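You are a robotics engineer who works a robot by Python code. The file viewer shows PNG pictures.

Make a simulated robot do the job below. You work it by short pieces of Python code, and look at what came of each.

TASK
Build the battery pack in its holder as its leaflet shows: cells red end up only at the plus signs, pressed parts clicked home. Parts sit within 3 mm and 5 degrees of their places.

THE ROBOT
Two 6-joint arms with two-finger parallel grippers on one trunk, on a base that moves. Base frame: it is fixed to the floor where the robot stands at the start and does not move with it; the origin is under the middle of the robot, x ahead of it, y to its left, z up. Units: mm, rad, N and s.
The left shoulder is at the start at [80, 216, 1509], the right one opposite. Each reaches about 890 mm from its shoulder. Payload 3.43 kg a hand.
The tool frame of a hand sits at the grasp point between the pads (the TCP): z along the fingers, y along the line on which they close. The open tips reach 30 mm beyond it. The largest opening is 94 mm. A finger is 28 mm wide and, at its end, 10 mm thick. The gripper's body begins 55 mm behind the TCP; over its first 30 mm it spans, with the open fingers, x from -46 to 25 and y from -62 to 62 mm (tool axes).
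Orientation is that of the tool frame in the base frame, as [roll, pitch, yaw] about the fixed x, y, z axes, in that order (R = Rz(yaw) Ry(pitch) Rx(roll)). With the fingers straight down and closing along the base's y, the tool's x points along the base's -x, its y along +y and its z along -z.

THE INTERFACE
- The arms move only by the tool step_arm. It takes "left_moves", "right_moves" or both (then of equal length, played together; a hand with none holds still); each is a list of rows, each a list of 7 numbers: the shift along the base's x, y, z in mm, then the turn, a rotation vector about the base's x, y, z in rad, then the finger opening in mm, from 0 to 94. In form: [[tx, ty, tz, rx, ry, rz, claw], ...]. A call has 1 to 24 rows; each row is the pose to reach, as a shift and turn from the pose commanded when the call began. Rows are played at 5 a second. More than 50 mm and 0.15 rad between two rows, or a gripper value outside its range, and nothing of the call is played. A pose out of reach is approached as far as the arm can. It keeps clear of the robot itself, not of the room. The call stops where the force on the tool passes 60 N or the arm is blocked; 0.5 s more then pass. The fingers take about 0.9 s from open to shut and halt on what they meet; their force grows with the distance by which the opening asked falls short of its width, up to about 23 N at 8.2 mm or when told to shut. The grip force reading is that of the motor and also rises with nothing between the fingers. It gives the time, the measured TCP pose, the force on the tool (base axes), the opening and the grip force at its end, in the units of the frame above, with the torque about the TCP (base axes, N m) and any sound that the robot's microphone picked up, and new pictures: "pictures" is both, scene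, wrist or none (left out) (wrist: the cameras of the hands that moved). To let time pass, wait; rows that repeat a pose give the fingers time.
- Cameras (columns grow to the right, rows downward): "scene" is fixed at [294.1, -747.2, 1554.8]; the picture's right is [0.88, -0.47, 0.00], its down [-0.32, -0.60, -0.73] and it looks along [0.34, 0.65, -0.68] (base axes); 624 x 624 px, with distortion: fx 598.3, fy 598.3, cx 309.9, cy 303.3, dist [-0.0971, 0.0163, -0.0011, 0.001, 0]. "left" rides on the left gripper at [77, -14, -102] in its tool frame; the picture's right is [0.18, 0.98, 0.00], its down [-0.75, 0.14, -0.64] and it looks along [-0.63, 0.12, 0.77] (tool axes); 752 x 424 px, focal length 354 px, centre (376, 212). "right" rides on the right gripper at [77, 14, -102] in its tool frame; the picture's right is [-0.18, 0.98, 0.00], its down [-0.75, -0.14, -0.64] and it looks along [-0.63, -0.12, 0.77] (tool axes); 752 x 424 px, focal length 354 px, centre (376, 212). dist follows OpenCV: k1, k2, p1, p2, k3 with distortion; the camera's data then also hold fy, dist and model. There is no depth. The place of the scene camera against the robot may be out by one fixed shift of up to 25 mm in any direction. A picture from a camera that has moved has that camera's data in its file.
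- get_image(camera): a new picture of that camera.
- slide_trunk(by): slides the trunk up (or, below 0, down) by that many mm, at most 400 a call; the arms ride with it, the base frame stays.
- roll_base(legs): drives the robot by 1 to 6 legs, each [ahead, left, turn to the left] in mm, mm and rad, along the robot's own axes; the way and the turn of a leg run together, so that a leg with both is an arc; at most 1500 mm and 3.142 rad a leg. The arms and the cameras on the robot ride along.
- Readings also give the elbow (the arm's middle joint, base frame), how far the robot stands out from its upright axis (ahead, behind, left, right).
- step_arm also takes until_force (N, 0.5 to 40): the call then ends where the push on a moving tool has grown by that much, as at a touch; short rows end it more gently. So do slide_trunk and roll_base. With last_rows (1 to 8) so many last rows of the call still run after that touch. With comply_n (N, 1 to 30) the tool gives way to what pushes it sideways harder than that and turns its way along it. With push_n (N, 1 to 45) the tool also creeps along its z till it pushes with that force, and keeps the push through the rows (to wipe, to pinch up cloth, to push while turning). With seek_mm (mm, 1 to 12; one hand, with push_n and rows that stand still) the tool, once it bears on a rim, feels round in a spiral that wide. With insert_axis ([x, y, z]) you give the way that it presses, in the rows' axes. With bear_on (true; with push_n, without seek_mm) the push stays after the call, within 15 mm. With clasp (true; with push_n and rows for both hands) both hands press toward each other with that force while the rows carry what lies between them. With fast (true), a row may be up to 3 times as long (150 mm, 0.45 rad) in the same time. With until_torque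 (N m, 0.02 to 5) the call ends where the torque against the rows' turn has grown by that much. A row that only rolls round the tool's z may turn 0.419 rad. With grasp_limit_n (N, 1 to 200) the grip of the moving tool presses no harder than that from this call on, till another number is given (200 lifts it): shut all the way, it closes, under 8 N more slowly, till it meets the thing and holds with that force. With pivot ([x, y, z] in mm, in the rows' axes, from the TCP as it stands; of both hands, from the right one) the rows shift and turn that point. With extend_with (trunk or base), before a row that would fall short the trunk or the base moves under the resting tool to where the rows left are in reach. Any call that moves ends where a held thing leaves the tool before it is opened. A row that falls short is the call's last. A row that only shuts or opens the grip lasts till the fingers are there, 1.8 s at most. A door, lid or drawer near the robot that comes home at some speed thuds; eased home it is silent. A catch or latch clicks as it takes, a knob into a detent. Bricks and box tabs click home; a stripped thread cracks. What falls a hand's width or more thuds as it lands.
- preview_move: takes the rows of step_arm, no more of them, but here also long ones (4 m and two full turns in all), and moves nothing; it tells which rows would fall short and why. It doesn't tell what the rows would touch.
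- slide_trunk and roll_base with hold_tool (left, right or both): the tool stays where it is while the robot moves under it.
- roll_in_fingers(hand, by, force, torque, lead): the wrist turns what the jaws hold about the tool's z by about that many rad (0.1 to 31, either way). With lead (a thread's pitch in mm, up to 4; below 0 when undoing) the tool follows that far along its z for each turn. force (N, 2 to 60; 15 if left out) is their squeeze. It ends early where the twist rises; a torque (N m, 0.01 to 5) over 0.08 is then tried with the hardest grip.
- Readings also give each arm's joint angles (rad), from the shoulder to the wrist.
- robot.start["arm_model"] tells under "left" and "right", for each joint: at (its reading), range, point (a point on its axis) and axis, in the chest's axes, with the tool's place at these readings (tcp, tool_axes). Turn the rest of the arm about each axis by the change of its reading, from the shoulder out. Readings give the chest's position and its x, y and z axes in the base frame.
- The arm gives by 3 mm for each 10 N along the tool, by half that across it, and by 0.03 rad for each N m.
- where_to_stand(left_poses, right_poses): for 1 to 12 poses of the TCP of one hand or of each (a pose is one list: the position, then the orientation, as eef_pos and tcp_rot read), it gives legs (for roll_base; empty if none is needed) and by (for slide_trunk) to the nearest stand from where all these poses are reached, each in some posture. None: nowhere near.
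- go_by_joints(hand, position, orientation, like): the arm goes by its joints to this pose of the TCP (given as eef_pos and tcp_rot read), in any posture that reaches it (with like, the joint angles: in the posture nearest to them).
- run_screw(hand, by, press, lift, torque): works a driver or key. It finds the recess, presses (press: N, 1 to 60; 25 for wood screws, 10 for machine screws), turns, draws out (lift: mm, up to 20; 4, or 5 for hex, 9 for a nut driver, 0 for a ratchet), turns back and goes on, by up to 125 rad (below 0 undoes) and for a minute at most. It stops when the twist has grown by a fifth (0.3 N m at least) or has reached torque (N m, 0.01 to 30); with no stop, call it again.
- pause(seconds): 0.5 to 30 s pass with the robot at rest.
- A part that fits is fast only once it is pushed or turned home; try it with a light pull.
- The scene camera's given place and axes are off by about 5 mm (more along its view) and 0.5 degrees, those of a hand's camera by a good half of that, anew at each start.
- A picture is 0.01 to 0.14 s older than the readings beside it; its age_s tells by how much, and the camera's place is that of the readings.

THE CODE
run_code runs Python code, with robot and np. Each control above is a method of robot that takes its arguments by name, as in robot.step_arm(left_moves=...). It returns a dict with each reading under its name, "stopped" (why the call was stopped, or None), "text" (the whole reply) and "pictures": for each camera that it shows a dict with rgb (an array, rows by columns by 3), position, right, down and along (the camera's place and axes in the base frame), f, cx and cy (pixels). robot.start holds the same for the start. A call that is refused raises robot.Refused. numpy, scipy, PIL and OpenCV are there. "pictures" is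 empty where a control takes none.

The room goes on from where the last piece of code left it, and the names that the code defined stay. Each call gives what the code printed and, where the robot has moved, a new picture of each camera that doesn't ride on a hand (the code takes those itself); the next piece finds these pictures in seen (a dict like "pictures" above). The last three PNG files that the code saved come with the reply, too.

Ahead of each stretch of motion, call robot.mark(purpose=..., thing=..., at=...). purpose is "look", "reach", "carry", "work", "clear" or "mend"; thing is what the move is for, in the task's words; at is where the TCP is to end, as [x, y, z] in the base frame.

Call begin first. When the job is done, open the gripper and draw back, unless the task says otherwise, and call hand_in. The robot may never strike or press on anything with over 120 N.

Request:
begin()

```text
The code runs in /workdir/runs/start0.
time_s: 0.0
left_eef_pos: [519.7, 267.3, 1038.1]
left_tcp_rot: [-3.141, 0.0, 3.14]
left_ft_force: [-0.5, 0.4, -0.4]
left_ft_torque: [0.0, 0.0, -0.01]
left_opening: 94.1
left_gripper_force: 0.1
left_joint angles: [0.115, 0.271, 0.0, 1.651, 0.0, -1.922, -0.115]
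left_elbow: [213.5, 232.9, 1168.4]
right_eef_pos: [402.7, -223.9, 1037.6]
right_tcp_rot: [-3.142, 0.001, -3.141]
right_ft_force: [0.8, 0.2, -0.3]
right_ft_torque: [-0.01, -0.01, 0.0]
right_opening: 94.0
right_gripper_force: 0.1
right_joint angles: [0.024, -0.051, 0.0, 2.051, 0.0, -2.002, -0.024]
right_elbow: [99.9, -217.1, 1144.7]
trunk travel left (down, up): [-840.0, 0.0]
robot x, y, heading: [-3.2, -0.1, 0.003]
stands out: [567.0, 332.0, 328.0, 304.0]
chest position: [1.1, -0.3, 1508.8]
chest axes: [[1.0, 0.0, -0.0002], [0.0, 1.0, 0.0], [0.0002, 0.0, 1.0]]
at 0 s; pictures: scene
```

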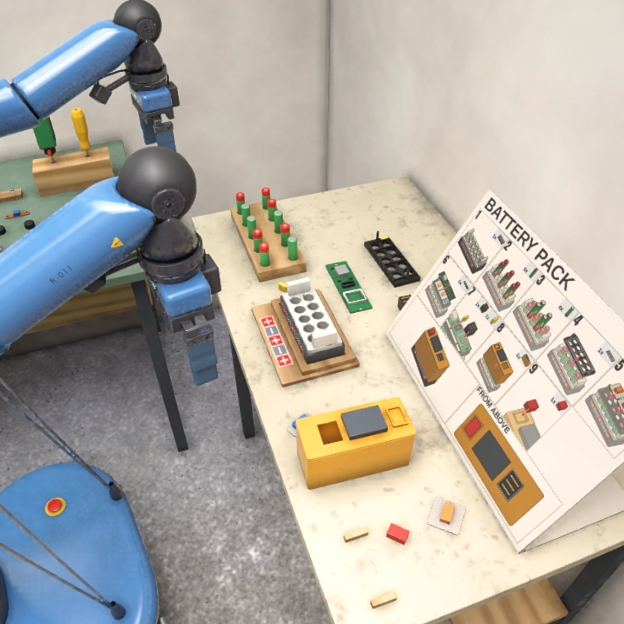

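```python
from PIL import Image
import cv2, json
print(robot.start.keys())
print({k:v for k,v in robot.start.items() if k not in ('pictures','text')})
P={}
for c in ['scene','left','right']:
    r=robot.get_image(camera=c)
    p=r['pictures'][c]
    P[c]=p
    print(c,{k:v for k,v in p.items() if k!='rgb'})
    im=Image.fromarray(p['rgb'])
    im=im.resize((im.width*2,im.height*2),Image.LANCZOS)
    im.save(f'{c}0.png')
```

```text
dict_keys(['stopped', 'text', 'time_s', 'left_eef_pos', 'left_tcp_rot', 'left_ft_force', 'left_ft_torque', 'left_opening', 'left_gripper_force', 'left_joint angles', 'left_elbow', 'right_eef_pos', 'right_tcp_rot', 'right_ft_force', 'right_ft_torque', 'right_opening', 'right_gripper_force', 'right_joint angles', 'right_elbow', 'trunk travel left (down, up)', 'robot x, y, heading', 'stands out', 'chest position', 'chest axes', 'pictures', 'arm_model'])
{'stopped': None, 'time_s': 0.0, 'left_eef_pos': [519.7, 267.3, 1038.1], 'left_tcp_rot': [-3.141, 0.0, 3.14], 'left_ft_force': [-0.5, 0.4, -0.4], 'left_ft_torque': [0.0, 0.0, -0.01], 'left_opening': 94.1, 'left_gripper_force': 0.1, 'left_joint angles': [0.115, 0.271, 0.0, 1.651, 0.0, -1.922, -0.115], 'left_elbow': [213.5, 232.9, 1168.4], 'right_eef_pos': [402.7, -223.9, 1037.6], 'right_tcp_rot': [-3.142, 0.001, -3.141], 'right_ft_force': [0.8, 0.2, -0.3], 'right_ft_torque': [-0.01, -0.01, 0.0], 'right_opening': 94.0, 'right_gripper_force': 0.1, 'right_joint angles': [0.024, -0.051, 0.0, 2.051, 0.0, -2.002, -0.024], 'right_elbow': [99.9, -217.1, 1144.7], 'trunk travel left (down, up)': [-840.0, 0.0], 'robot x, y, heading': [-3.2, -0.1, 0.003], 'stands out': [567.0, 332.0, 328.0, 304.0], 'chest position': [1.1, -0.3, 1508.8], 'chest axes': [[1.0, 0.0, -0.0002], [0.0, 1.0, 0.0], [0.0002, 0.0, 1.0]],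 'arm_model': {'left': {'at': [0.11484, 0.27088, 0.0, 1.65091, 0.0, -1.92196, -0.11484], 'range': [[-1.8675, 1.8675], [-1.15192, 2.16421], [0.0, 0.0], [0.03491, 2.56563], [-2.86234, 2.86234], [-2.00713, 2.00713], [-3.00197, 3.00197]], 'point': [[79.7, 215.6, 102.1], [79.7, 215.6, 0.2], [108.6, 218.9, -104.5], [211.5, 230.8, -339.1], [319.0, 243.2, -338.9], [520.4, 266.4, -264.6], [520.4, 266.4, -334.6]], 'axis': [[-0.0002, 0.0, 1.0], [0.1146, -0.9934, 0.0], [0.0, 0.0, 0.0], [0.1146, -0.9934, 0.0], [-0.9328, -0.1076, -0.344], [0.1146, -0.9934, 0.0], [-0.0001, 0.0, 1.0]], 'slides': [False, False, False, False, False, False, False], 'tcp': [520.4, 266.4, -469.6], 'tool_axes': [[-1.0, 0.0, -0.0001], [0.0, 1.0, 0.0], [0.0001, 0.0, -1.0]]}, 'right': {'at': [0.02461, -0.05009, 0.0, 2.05163, -0.00017, -2.00154, -0.02461], 'range': [[-1.8675, 1.8675], [-1.15192, 2.16421], [0.0, 0.0], [0.03491, 2.56563], [-2.86234, 2.86234], [-2.00713, 2.00713], [-3.00197, 3.00197]], 'point': [[79.7, -215.6, 102.1], [79.7, -215.6, 0.2], [74.3, -215.5, -108.4], [98.6, -216.1, -363.6], [206.4, -218.8, -354.8], [402.5, -223.6, -264.6], [402.5, -223.6, -334.6]], 'axis': [[0.0002, 0.0, -1.0], [-0.0247, -0.9997, 0.0], [0.0, 0.0, 0.0], [-0.0247, -0.9997, 0.0], [0.9083, -0.0224, 0.4177], [-0.0247, -0.9997, 0.0001], [0.0002, -0.0001, -1.0]], 'slides': [False, False, False, False, False, False, False], 'tcp': [402.5, -223.6, -469.6], 'tool_axes': [[-1.0, 0.0001, -0.0002], [0.0001, 1.0, -0.0001], [0.0002, -0.0001, -1.0]]}}}
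scene {'position': array([ 294.1, -747.2, 1554.8]), 'right': array([ 0.8836, -0.4683,  0.    ]), 'down': array([-0.3198, -0.6033, -0.7306]), 'along': array([ 0.3421,  0.6455, -0.6828]), 'f': 598.3, 'cx': 309.9, 'cy': 303.3, 'fy': 598.3, 'dist': array([-0.0971,  0.0163, -0.0011,  0.001 ,  0.    ]), 'model': 'radial', 'age_s': 0.116}
left {'position': array([ 444.2,  250.7, 1140.4]), 'right': array([-0.1833,  0.983 ,  0.0017]), 'down': array([0.7547, 0.1397, 0.641 ]), 'along': array([ 0.6299,  0.1188, -0.7675]), 'f': 354.0, 'cx': 376.0, 'cy': 212.0, 'age_s': 0.13}
right {'position': array([ 324.7, -208.8, 1140. ]), 'right': array([ 1.851e-01,  9.827e-01, -2.000e-04]), 'down': array([ 0.7541, -0.1418,  0.6413]), 'along': array([ 0.6301, -0.1188, -0.7673]), 'f': 354.0, 'cx': 376.0, 'cy': 212.0, 'age_s': 0.126}
at 0 s; pictures: scene0.png, left0.png, right0.png
```

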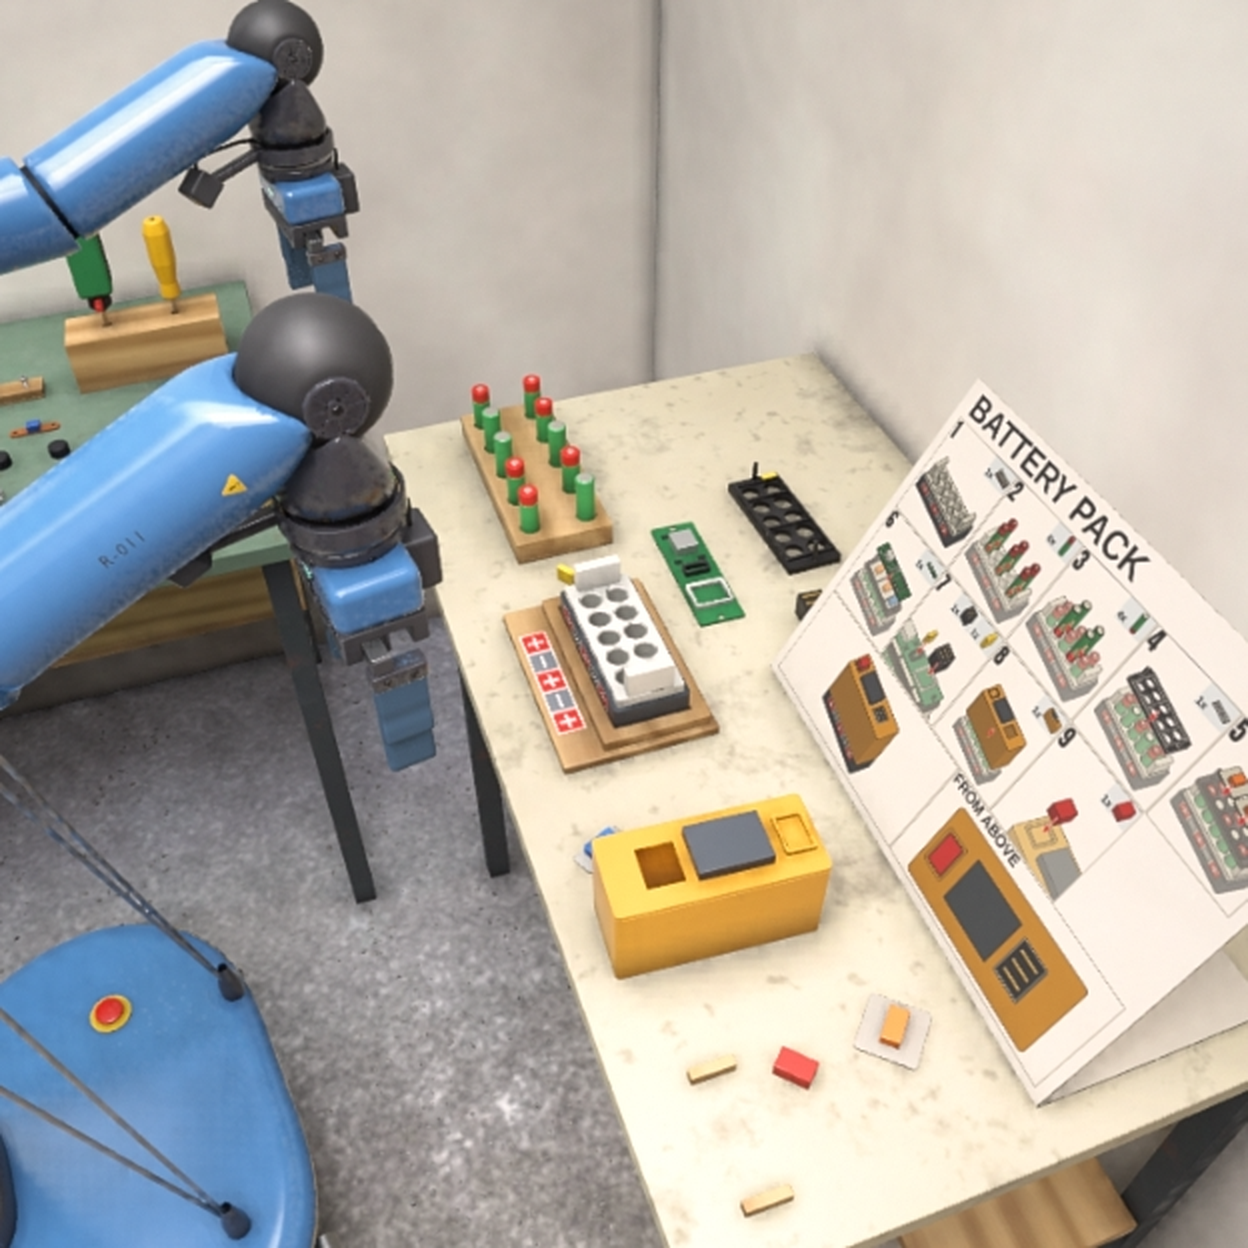

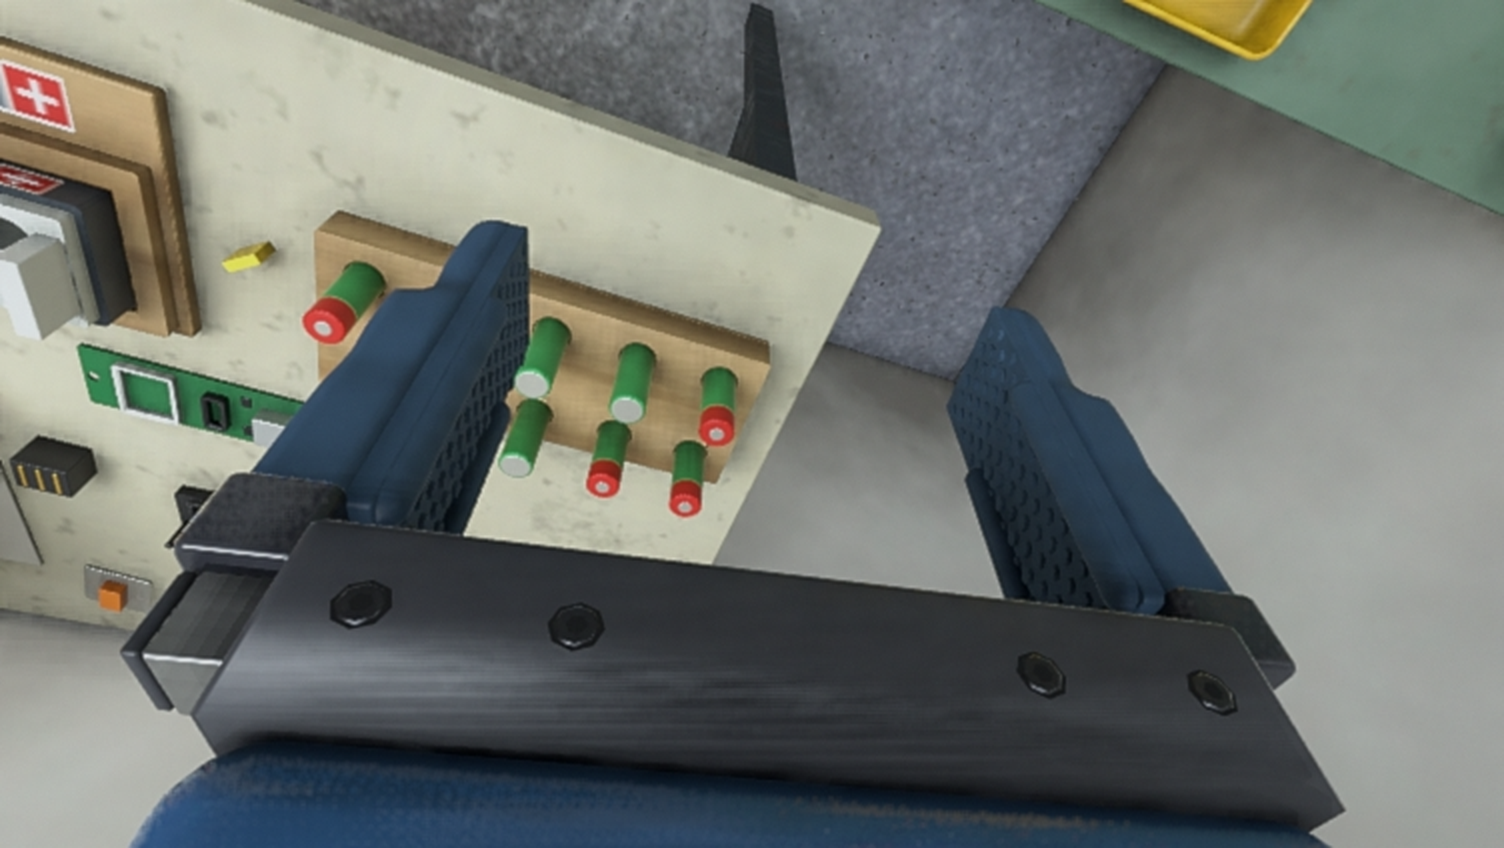

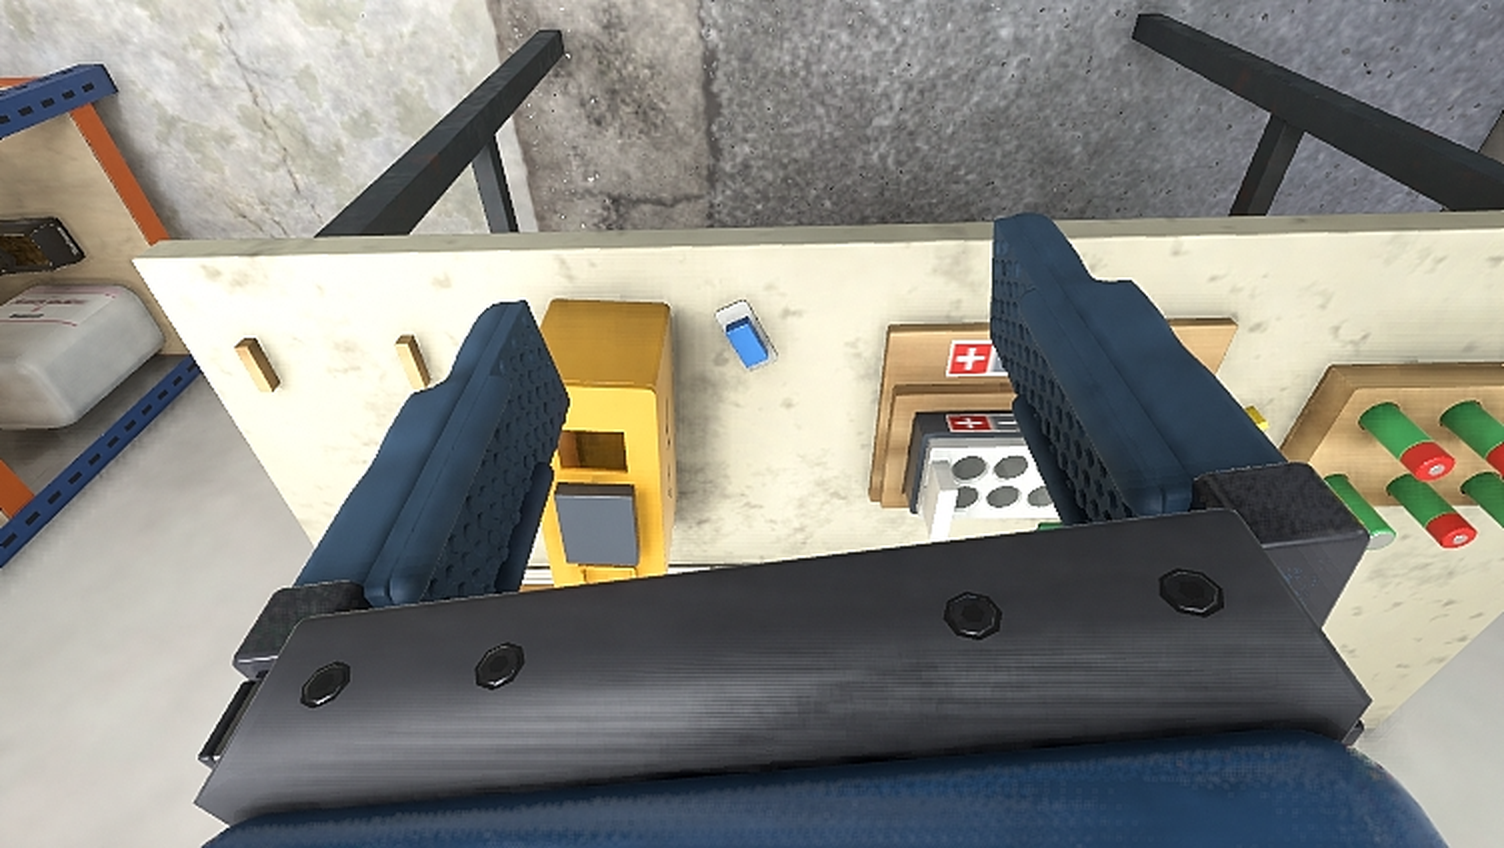

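```python
from scipy.spatial.transform import Rotation as Rot
def avg(cam,n=6):
    acc=None
    for i in range(n):
        p=robot.get_image(camera=cam)['pictures'][cam]
        acc=p['rgb'].astype(float) if acc is None else acc+p['rgb']
    p=dict(p); p['rgb']=np.clip(acc/n+.5,0,255).astype(np.uint8); p['rgbf']=acc/n
    return p
def Rc(p): return np.array([p['right'],p['down'],p['along']],float)
def K(p): return np.array([[p['f'],0,p['cx']],[0,p.get('fy',p['f']),p['cy']],[0,0,1.]])
def ray(p,u,v):
    if 'dist' in p:
        x,y=cv2.undistortPoints(np.array([[[u,v]]],float),K(p),np.array(p['dist'],float))[0,0]
    else:
        x,y=(u-p['cx'])/p['f'],(v-p['cy'])/p['f']
    d=Rc(p).T@np.array([x,y,1.]); return d/np.linalg.norm(d)
def onz(p,u,v,z):
    d=ray(p,u,v); o=np.array(p['position'],float); return o+d*(z-o[2])/d[2]
def proj(p,X):
    X=np.atleast_2d(np.array(X,float)); c=(X-np.array(p['position'],float))@Rc(p).T
    x=c[:,0]/c[:,2]; y=c[:,1]/c[:,2]
    if 'dist' in p:
        k1,k2,p1,p2,k3=p['dist']; r2=x*x+y*y; g=1+k1*r2+k2*r2**2+k3*r2**3
        x,y=x*g+2*p1*x*y+p2*(r2+2*x*x), y*g+p1*(r2+2*y*y)+2*p2*x*y
    return np.stack([x*p['f']+p['cx'],y*p.get('fy',p['f'])+p['cy']],1)
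def tri(obs):
    A=np.zeros((3,3)); b=np.zeros(3)
    for p,u,v in obs:
        d=ray(p,u,v); M=np.eye(3)-np.outer(d,d); A+=M; b+=M@np.array(p['position'],float)
    X=np.linalg.solve(A,b)
    return X,[np.round(proj(p,X)[0]-[u,v],1) for p,u,v in obs]
def crop(p,x0,y0,x1,y1,s,name,grid=0):
    im=p['rgb'][y0:y1,x0:x1]
    im=cv2.resize(im,None,fx=s,fy=s,interpolation=cv2.INTER_CUBIC)
    if grid:
        im=im.copy()
        for x in range((x0//grid+1)*grid,x1,grid):
            X=int((x-x0+.5)*s); cv2.line(im,(X,0),(X,8),(255,0,255),1); cv2.putText(im,str(x),(X-12,20),0,0.4,(255,0,255),1)
            for y in range((y0//grid+1)*grid,y1,grid):
                Y=int((y-y0+.5)*s); cv2.drawMarker(im,(X,Y),(255,0,255),0,5,1)
        for y in range((y0//grid+1)*grid,y1,grid):
            Y=int((y-y0+.5)*s); cv2.line(im,(0,Y),(8,Y),(255,0,255),1); cv2.putText(im,str(y),(10,Y+4),0,0.4,(255,0,255),1)
    Image.fromarray(im).save(name)
    return im
S0=avg('scene',16); L0=avg('left',6); R0=avg('right',6)
crop(S0,380,180,624,560,4,'a.png')
crop(S0,220,170,440,400,6,'b.png',20)
crop(S0,270,380,490,624,5,'c.png',20)
```

```text
at 0 s; pictures: a.png, b.png, c.png
```

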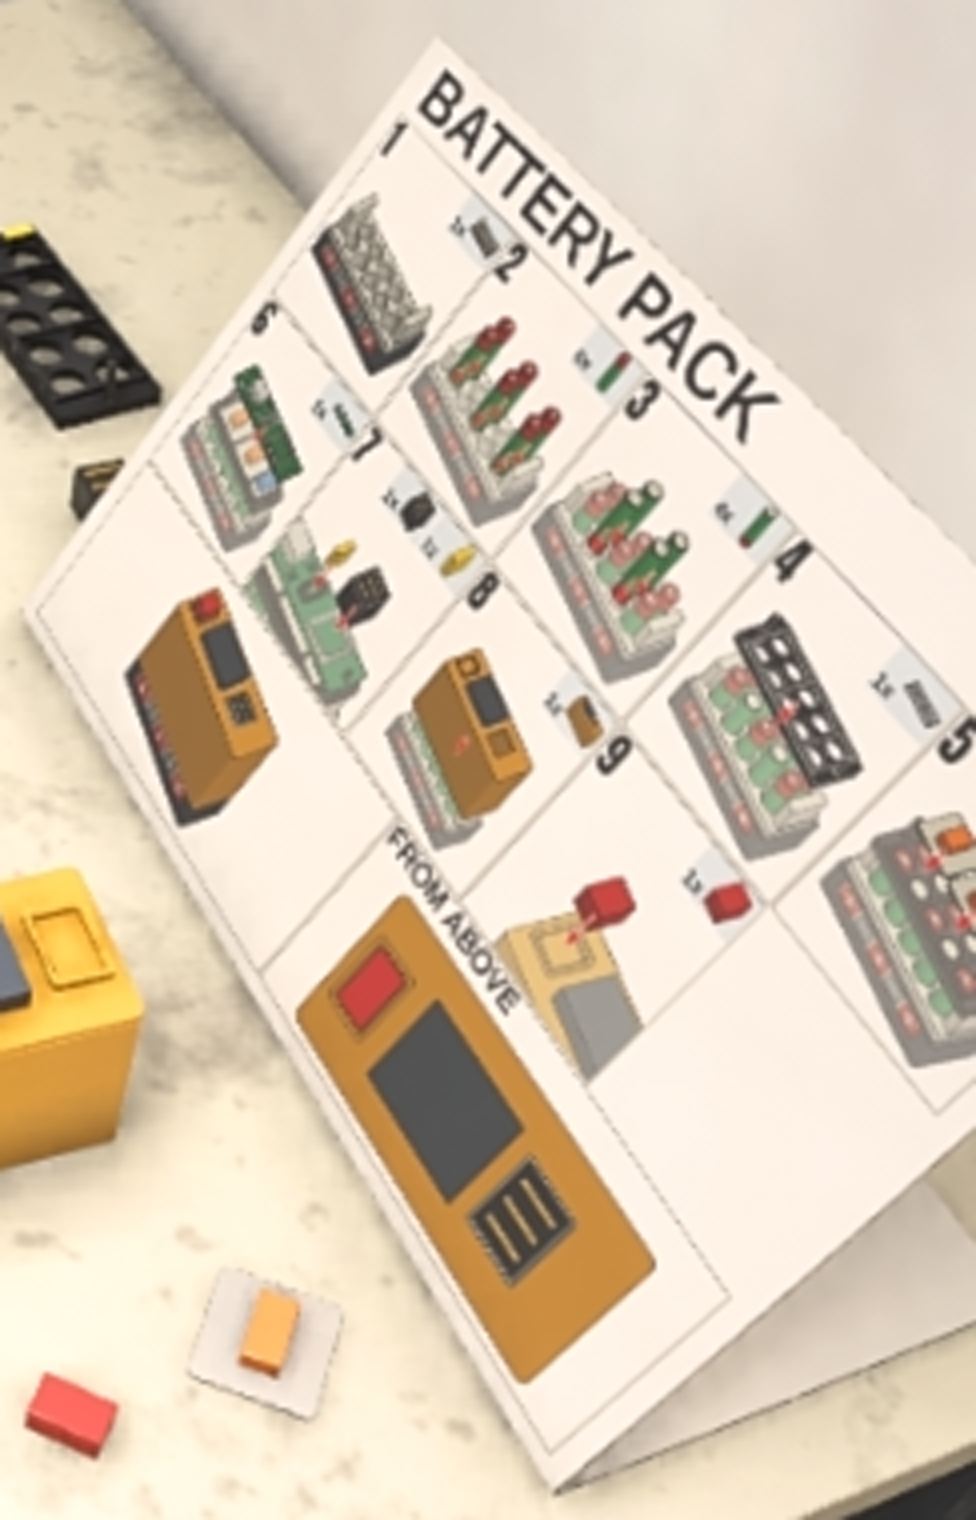

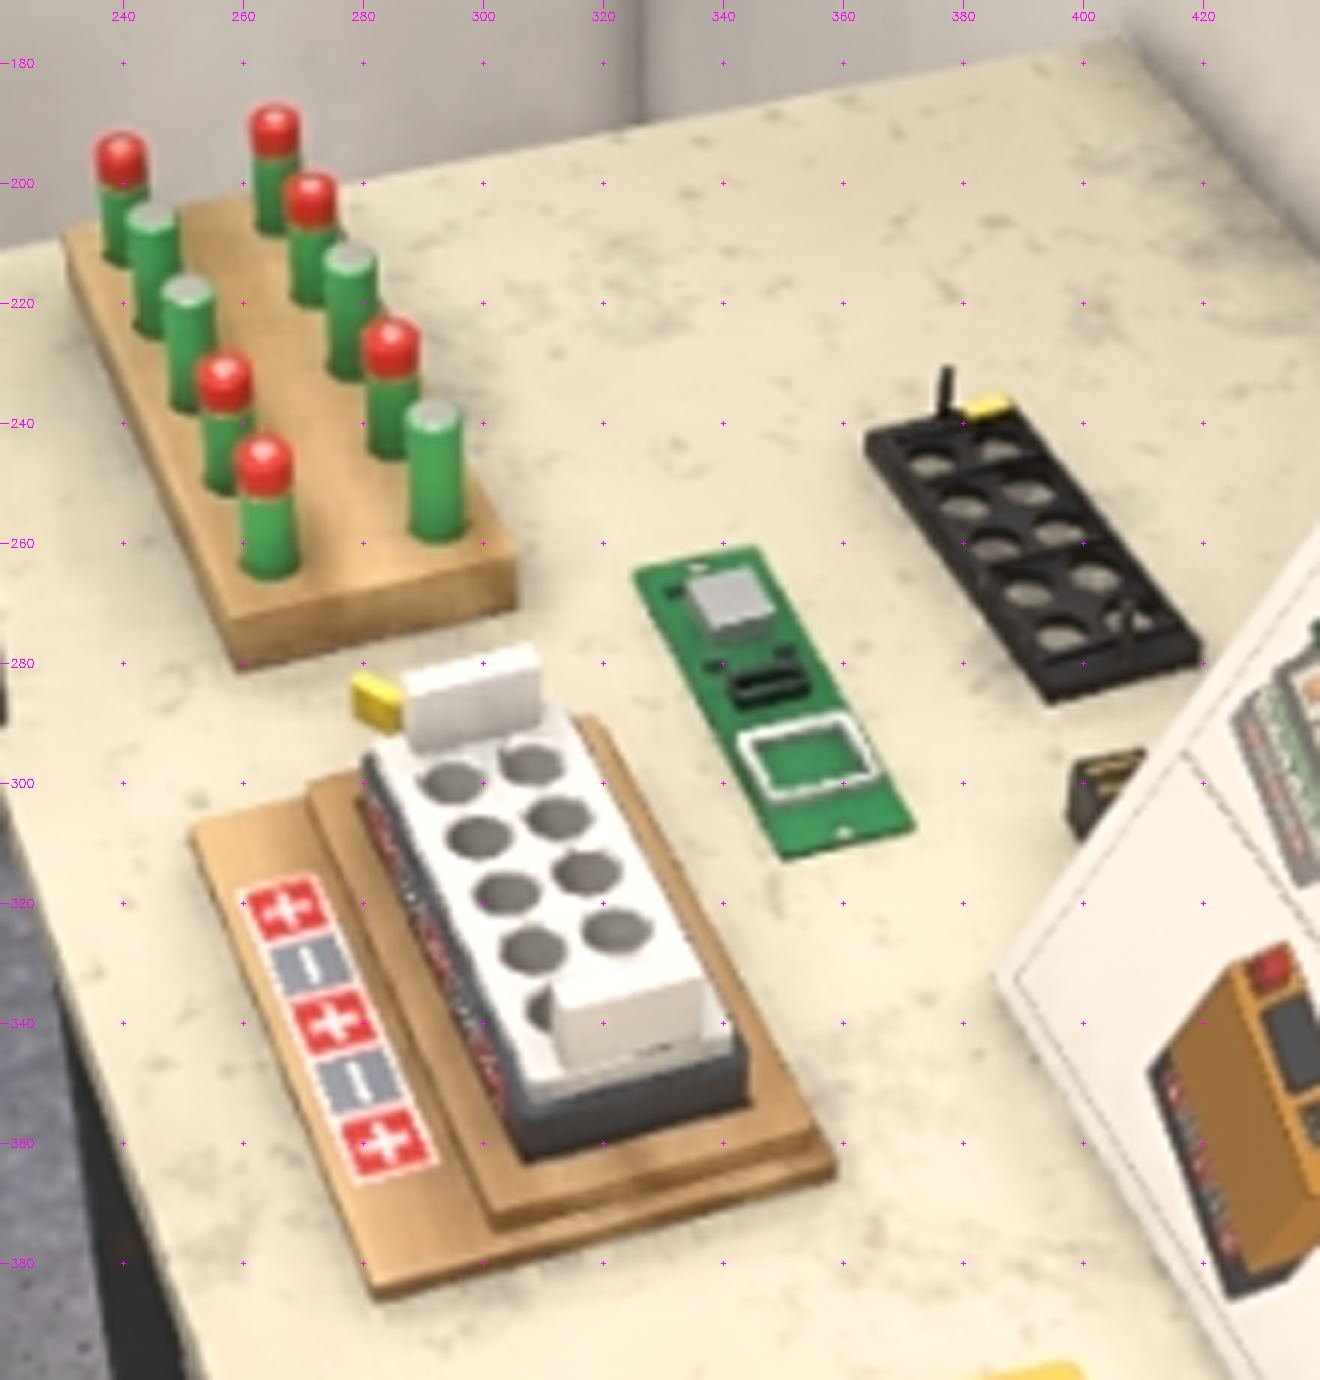

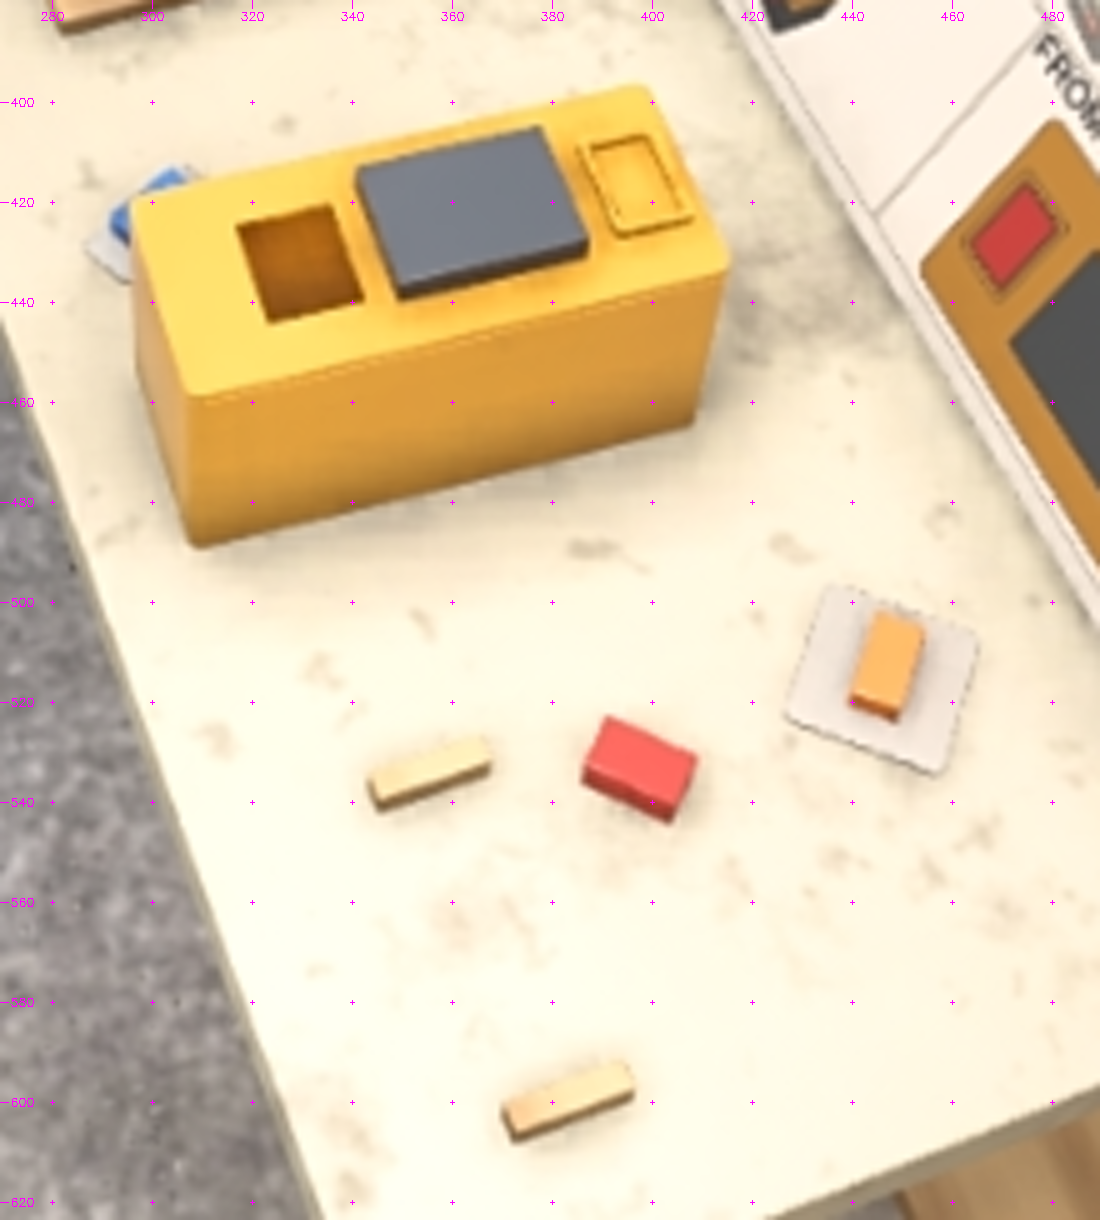

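```python
crop(L0,0,0,400,330,4,'a.png',20)
crop(R0,340,100,752,300,4,'b.png',20)
crop(R0,60,100,400,320,4,'c.png',20)
print(tri([(L0,439,114),(S0,193,218)]))
print(tri([(L0,162,163),(S0,263.5,244.5),(R0,717.5,234)]))
print(tri([(L0,358,216.5),(S0,239.5,193.5)]))
print(tri([(L0,342,253),(S0,265.3,189)]))
```

```text
(array([582.42763396, 344.3355692 , 791.09551671]), [array([ 0.9, -4.9]), array([ 1.8, -1.3])])
(array([642.29831245,  94.00580729, 867.54707436]), [array([-0., -4.]), array([ 0.9, -2.9]), array([-3.4, -1.3])])
(array([670.54636978, 274.92312978, 868.38873311]), [array([-0.1, -4.7]), array([ 1.2, -1.8])])
(array([725.70495518, 265.44846181, 868.54484598]), [array([-0.3, -4.2]), array([ 1. , -1.9])])
at 0 s; pictures: a.png, b.png, c.png
```

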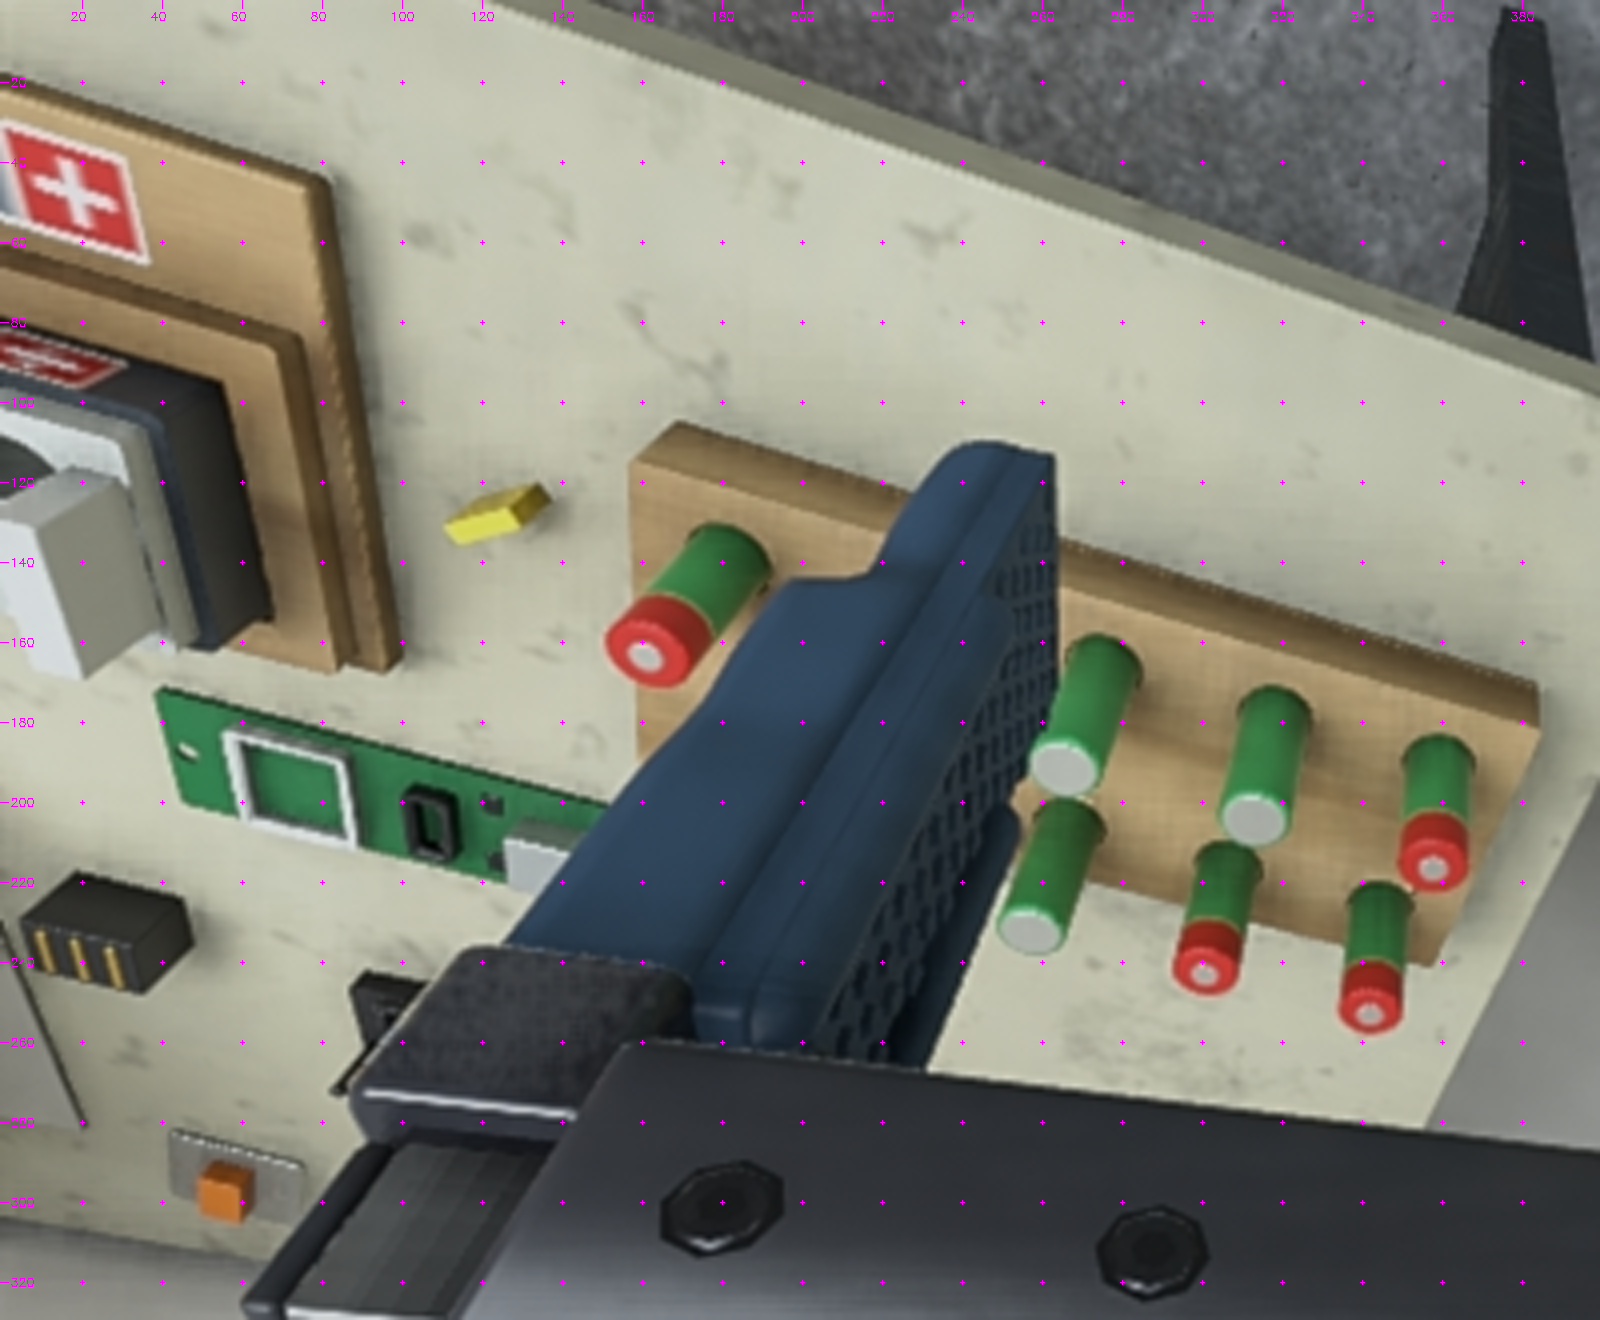

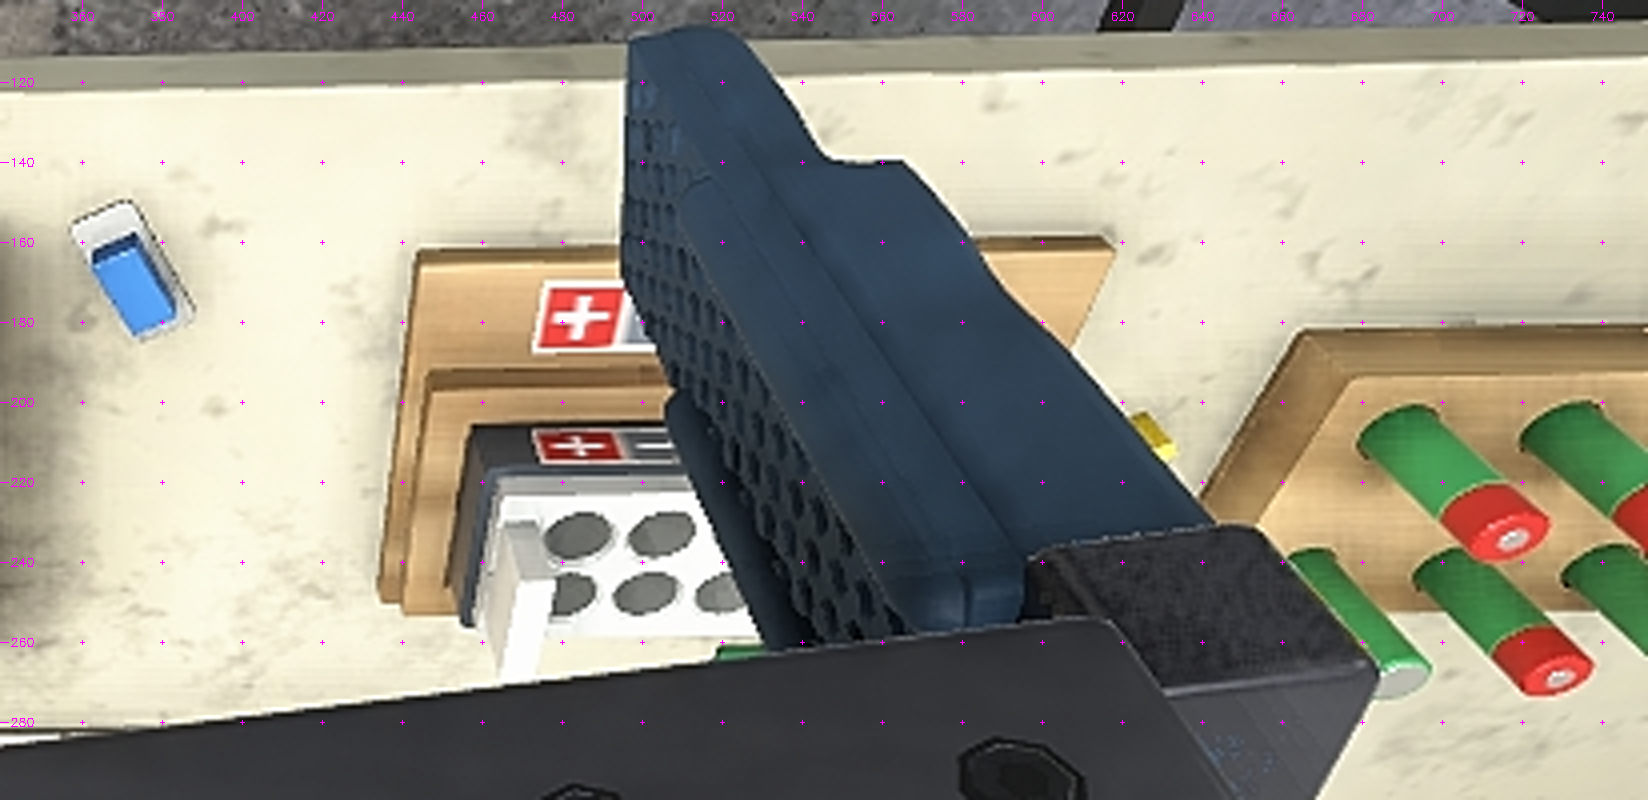

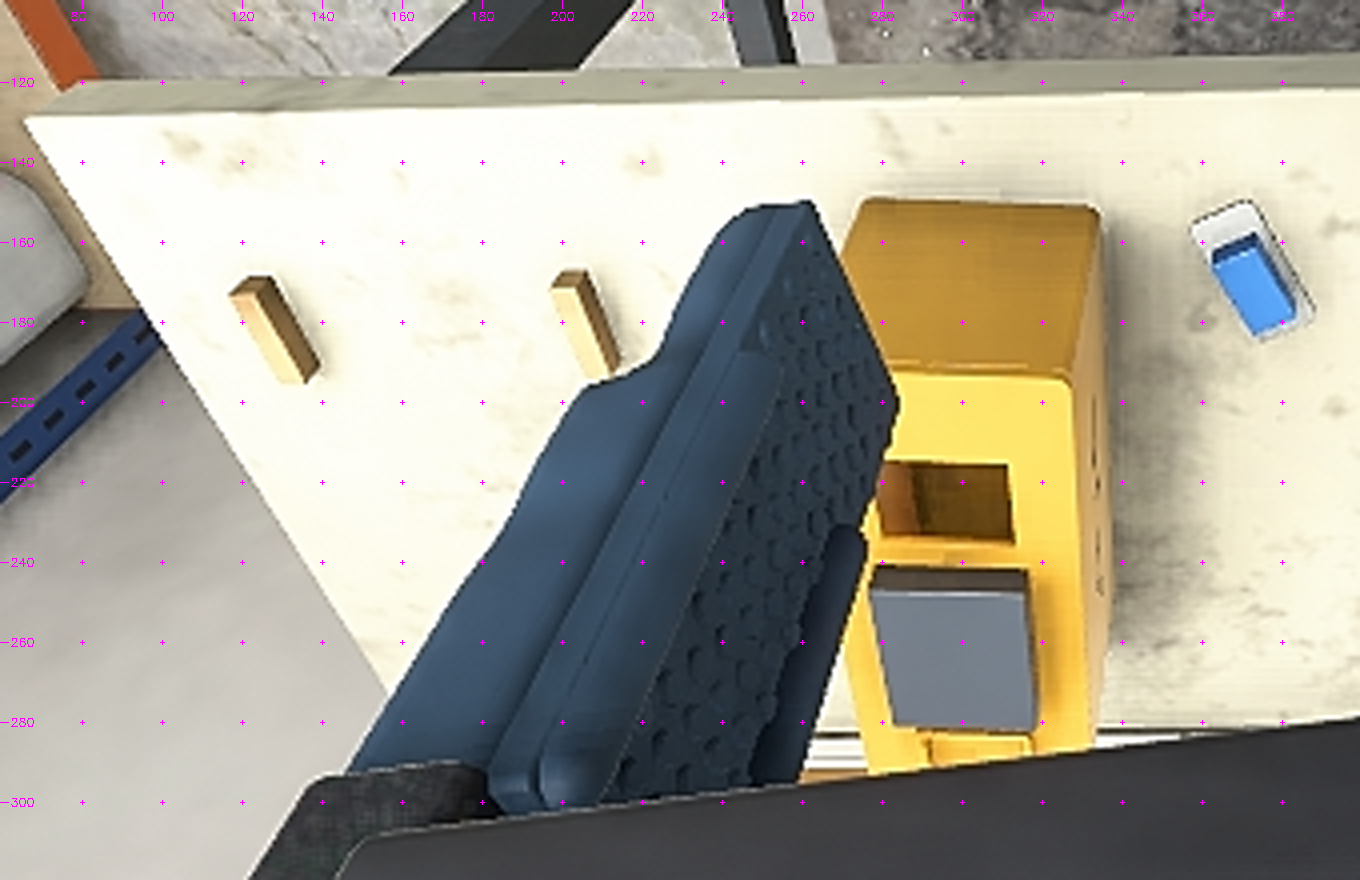

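```python
zt=790
A=onz(S0,385.5,333,zt); B=onz(S0,519,552,zt)
print(A,B,np.linalg.norm(A-B))
ex=(B-A)/np.linalg.norm(B-A)
d=ray(S0,489.3,189.5); o=S0['position']
t=((A-o)@ex)/(d@ex); C=o+t*d; print(C,np.linalg.norm(C-A))
ey=(C-A)/np.linalg.norm(C-A); print(ex,ey)
def rect(p,O,ex,ey,w,h,s,name=None,src=None):
    us,vs=np.meshgrid(np.arange(int(w*s))/s,np.arange(int(h*s))/s)
    X=O+us[...,None]*ex+vs[...,None]*ey
    uv=proj(p,X.reshape(-1,3)).reshape(us.shape+(2,)).astype(np.float32)
    im=cv2.remap(p['rgb'] if src is None else src,uv[...,0],uv[...,1],cv2.INTER_CUBIC)
    if name: Image.fromarray(im).save(name)
    return im
W=np.linalg.norm(A-B);H=np.linalg.norm(C-A)
rect(S0,C,ex,-ey,W,H,3.6,'a.png')
for nm,uv in dict(tl=(193,218),tr=(407,176),n=(333,622),e=(623,547),e2=(425,623)).items(): print(nm,onz(S0,*uv,zt))
print(onz(R0,66,129.5,zt),onz(R0,750,114,zt),onz(L0,439,114,zt),onz(L0,122,0,zt))
```

```text
[ 759.91885252 -155.65767861  790.        ] [ 695.63795882 -579.3059122   790.        ] 428.497210160442
[ 910.43952571 -178.49644584 1056.91866725] 307.2843264379671
[-0.15001473 -0.98868376  0.        ] [ 0.48984169 -0.07432454  0.86863743]
tl [577.53831694 342.99011017 790.        ]
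tr [1100.03851587  267.07445796  790.        ]
n [ 436.21572661 -538.44815762  790.        ]
e [ 823.75771898 -645.09246329  790.        ]
e2 [ 533.9368294  -592.92494347  790.        ]
[ 436.30188579 -570.15233995  790.        ] [553.16860705 146.24746128 790.        ] [588.25136225 345.31219865 790.        ] [538.27669098  46.9593457  790.        ]
at 0 s; pictures: a.png
```

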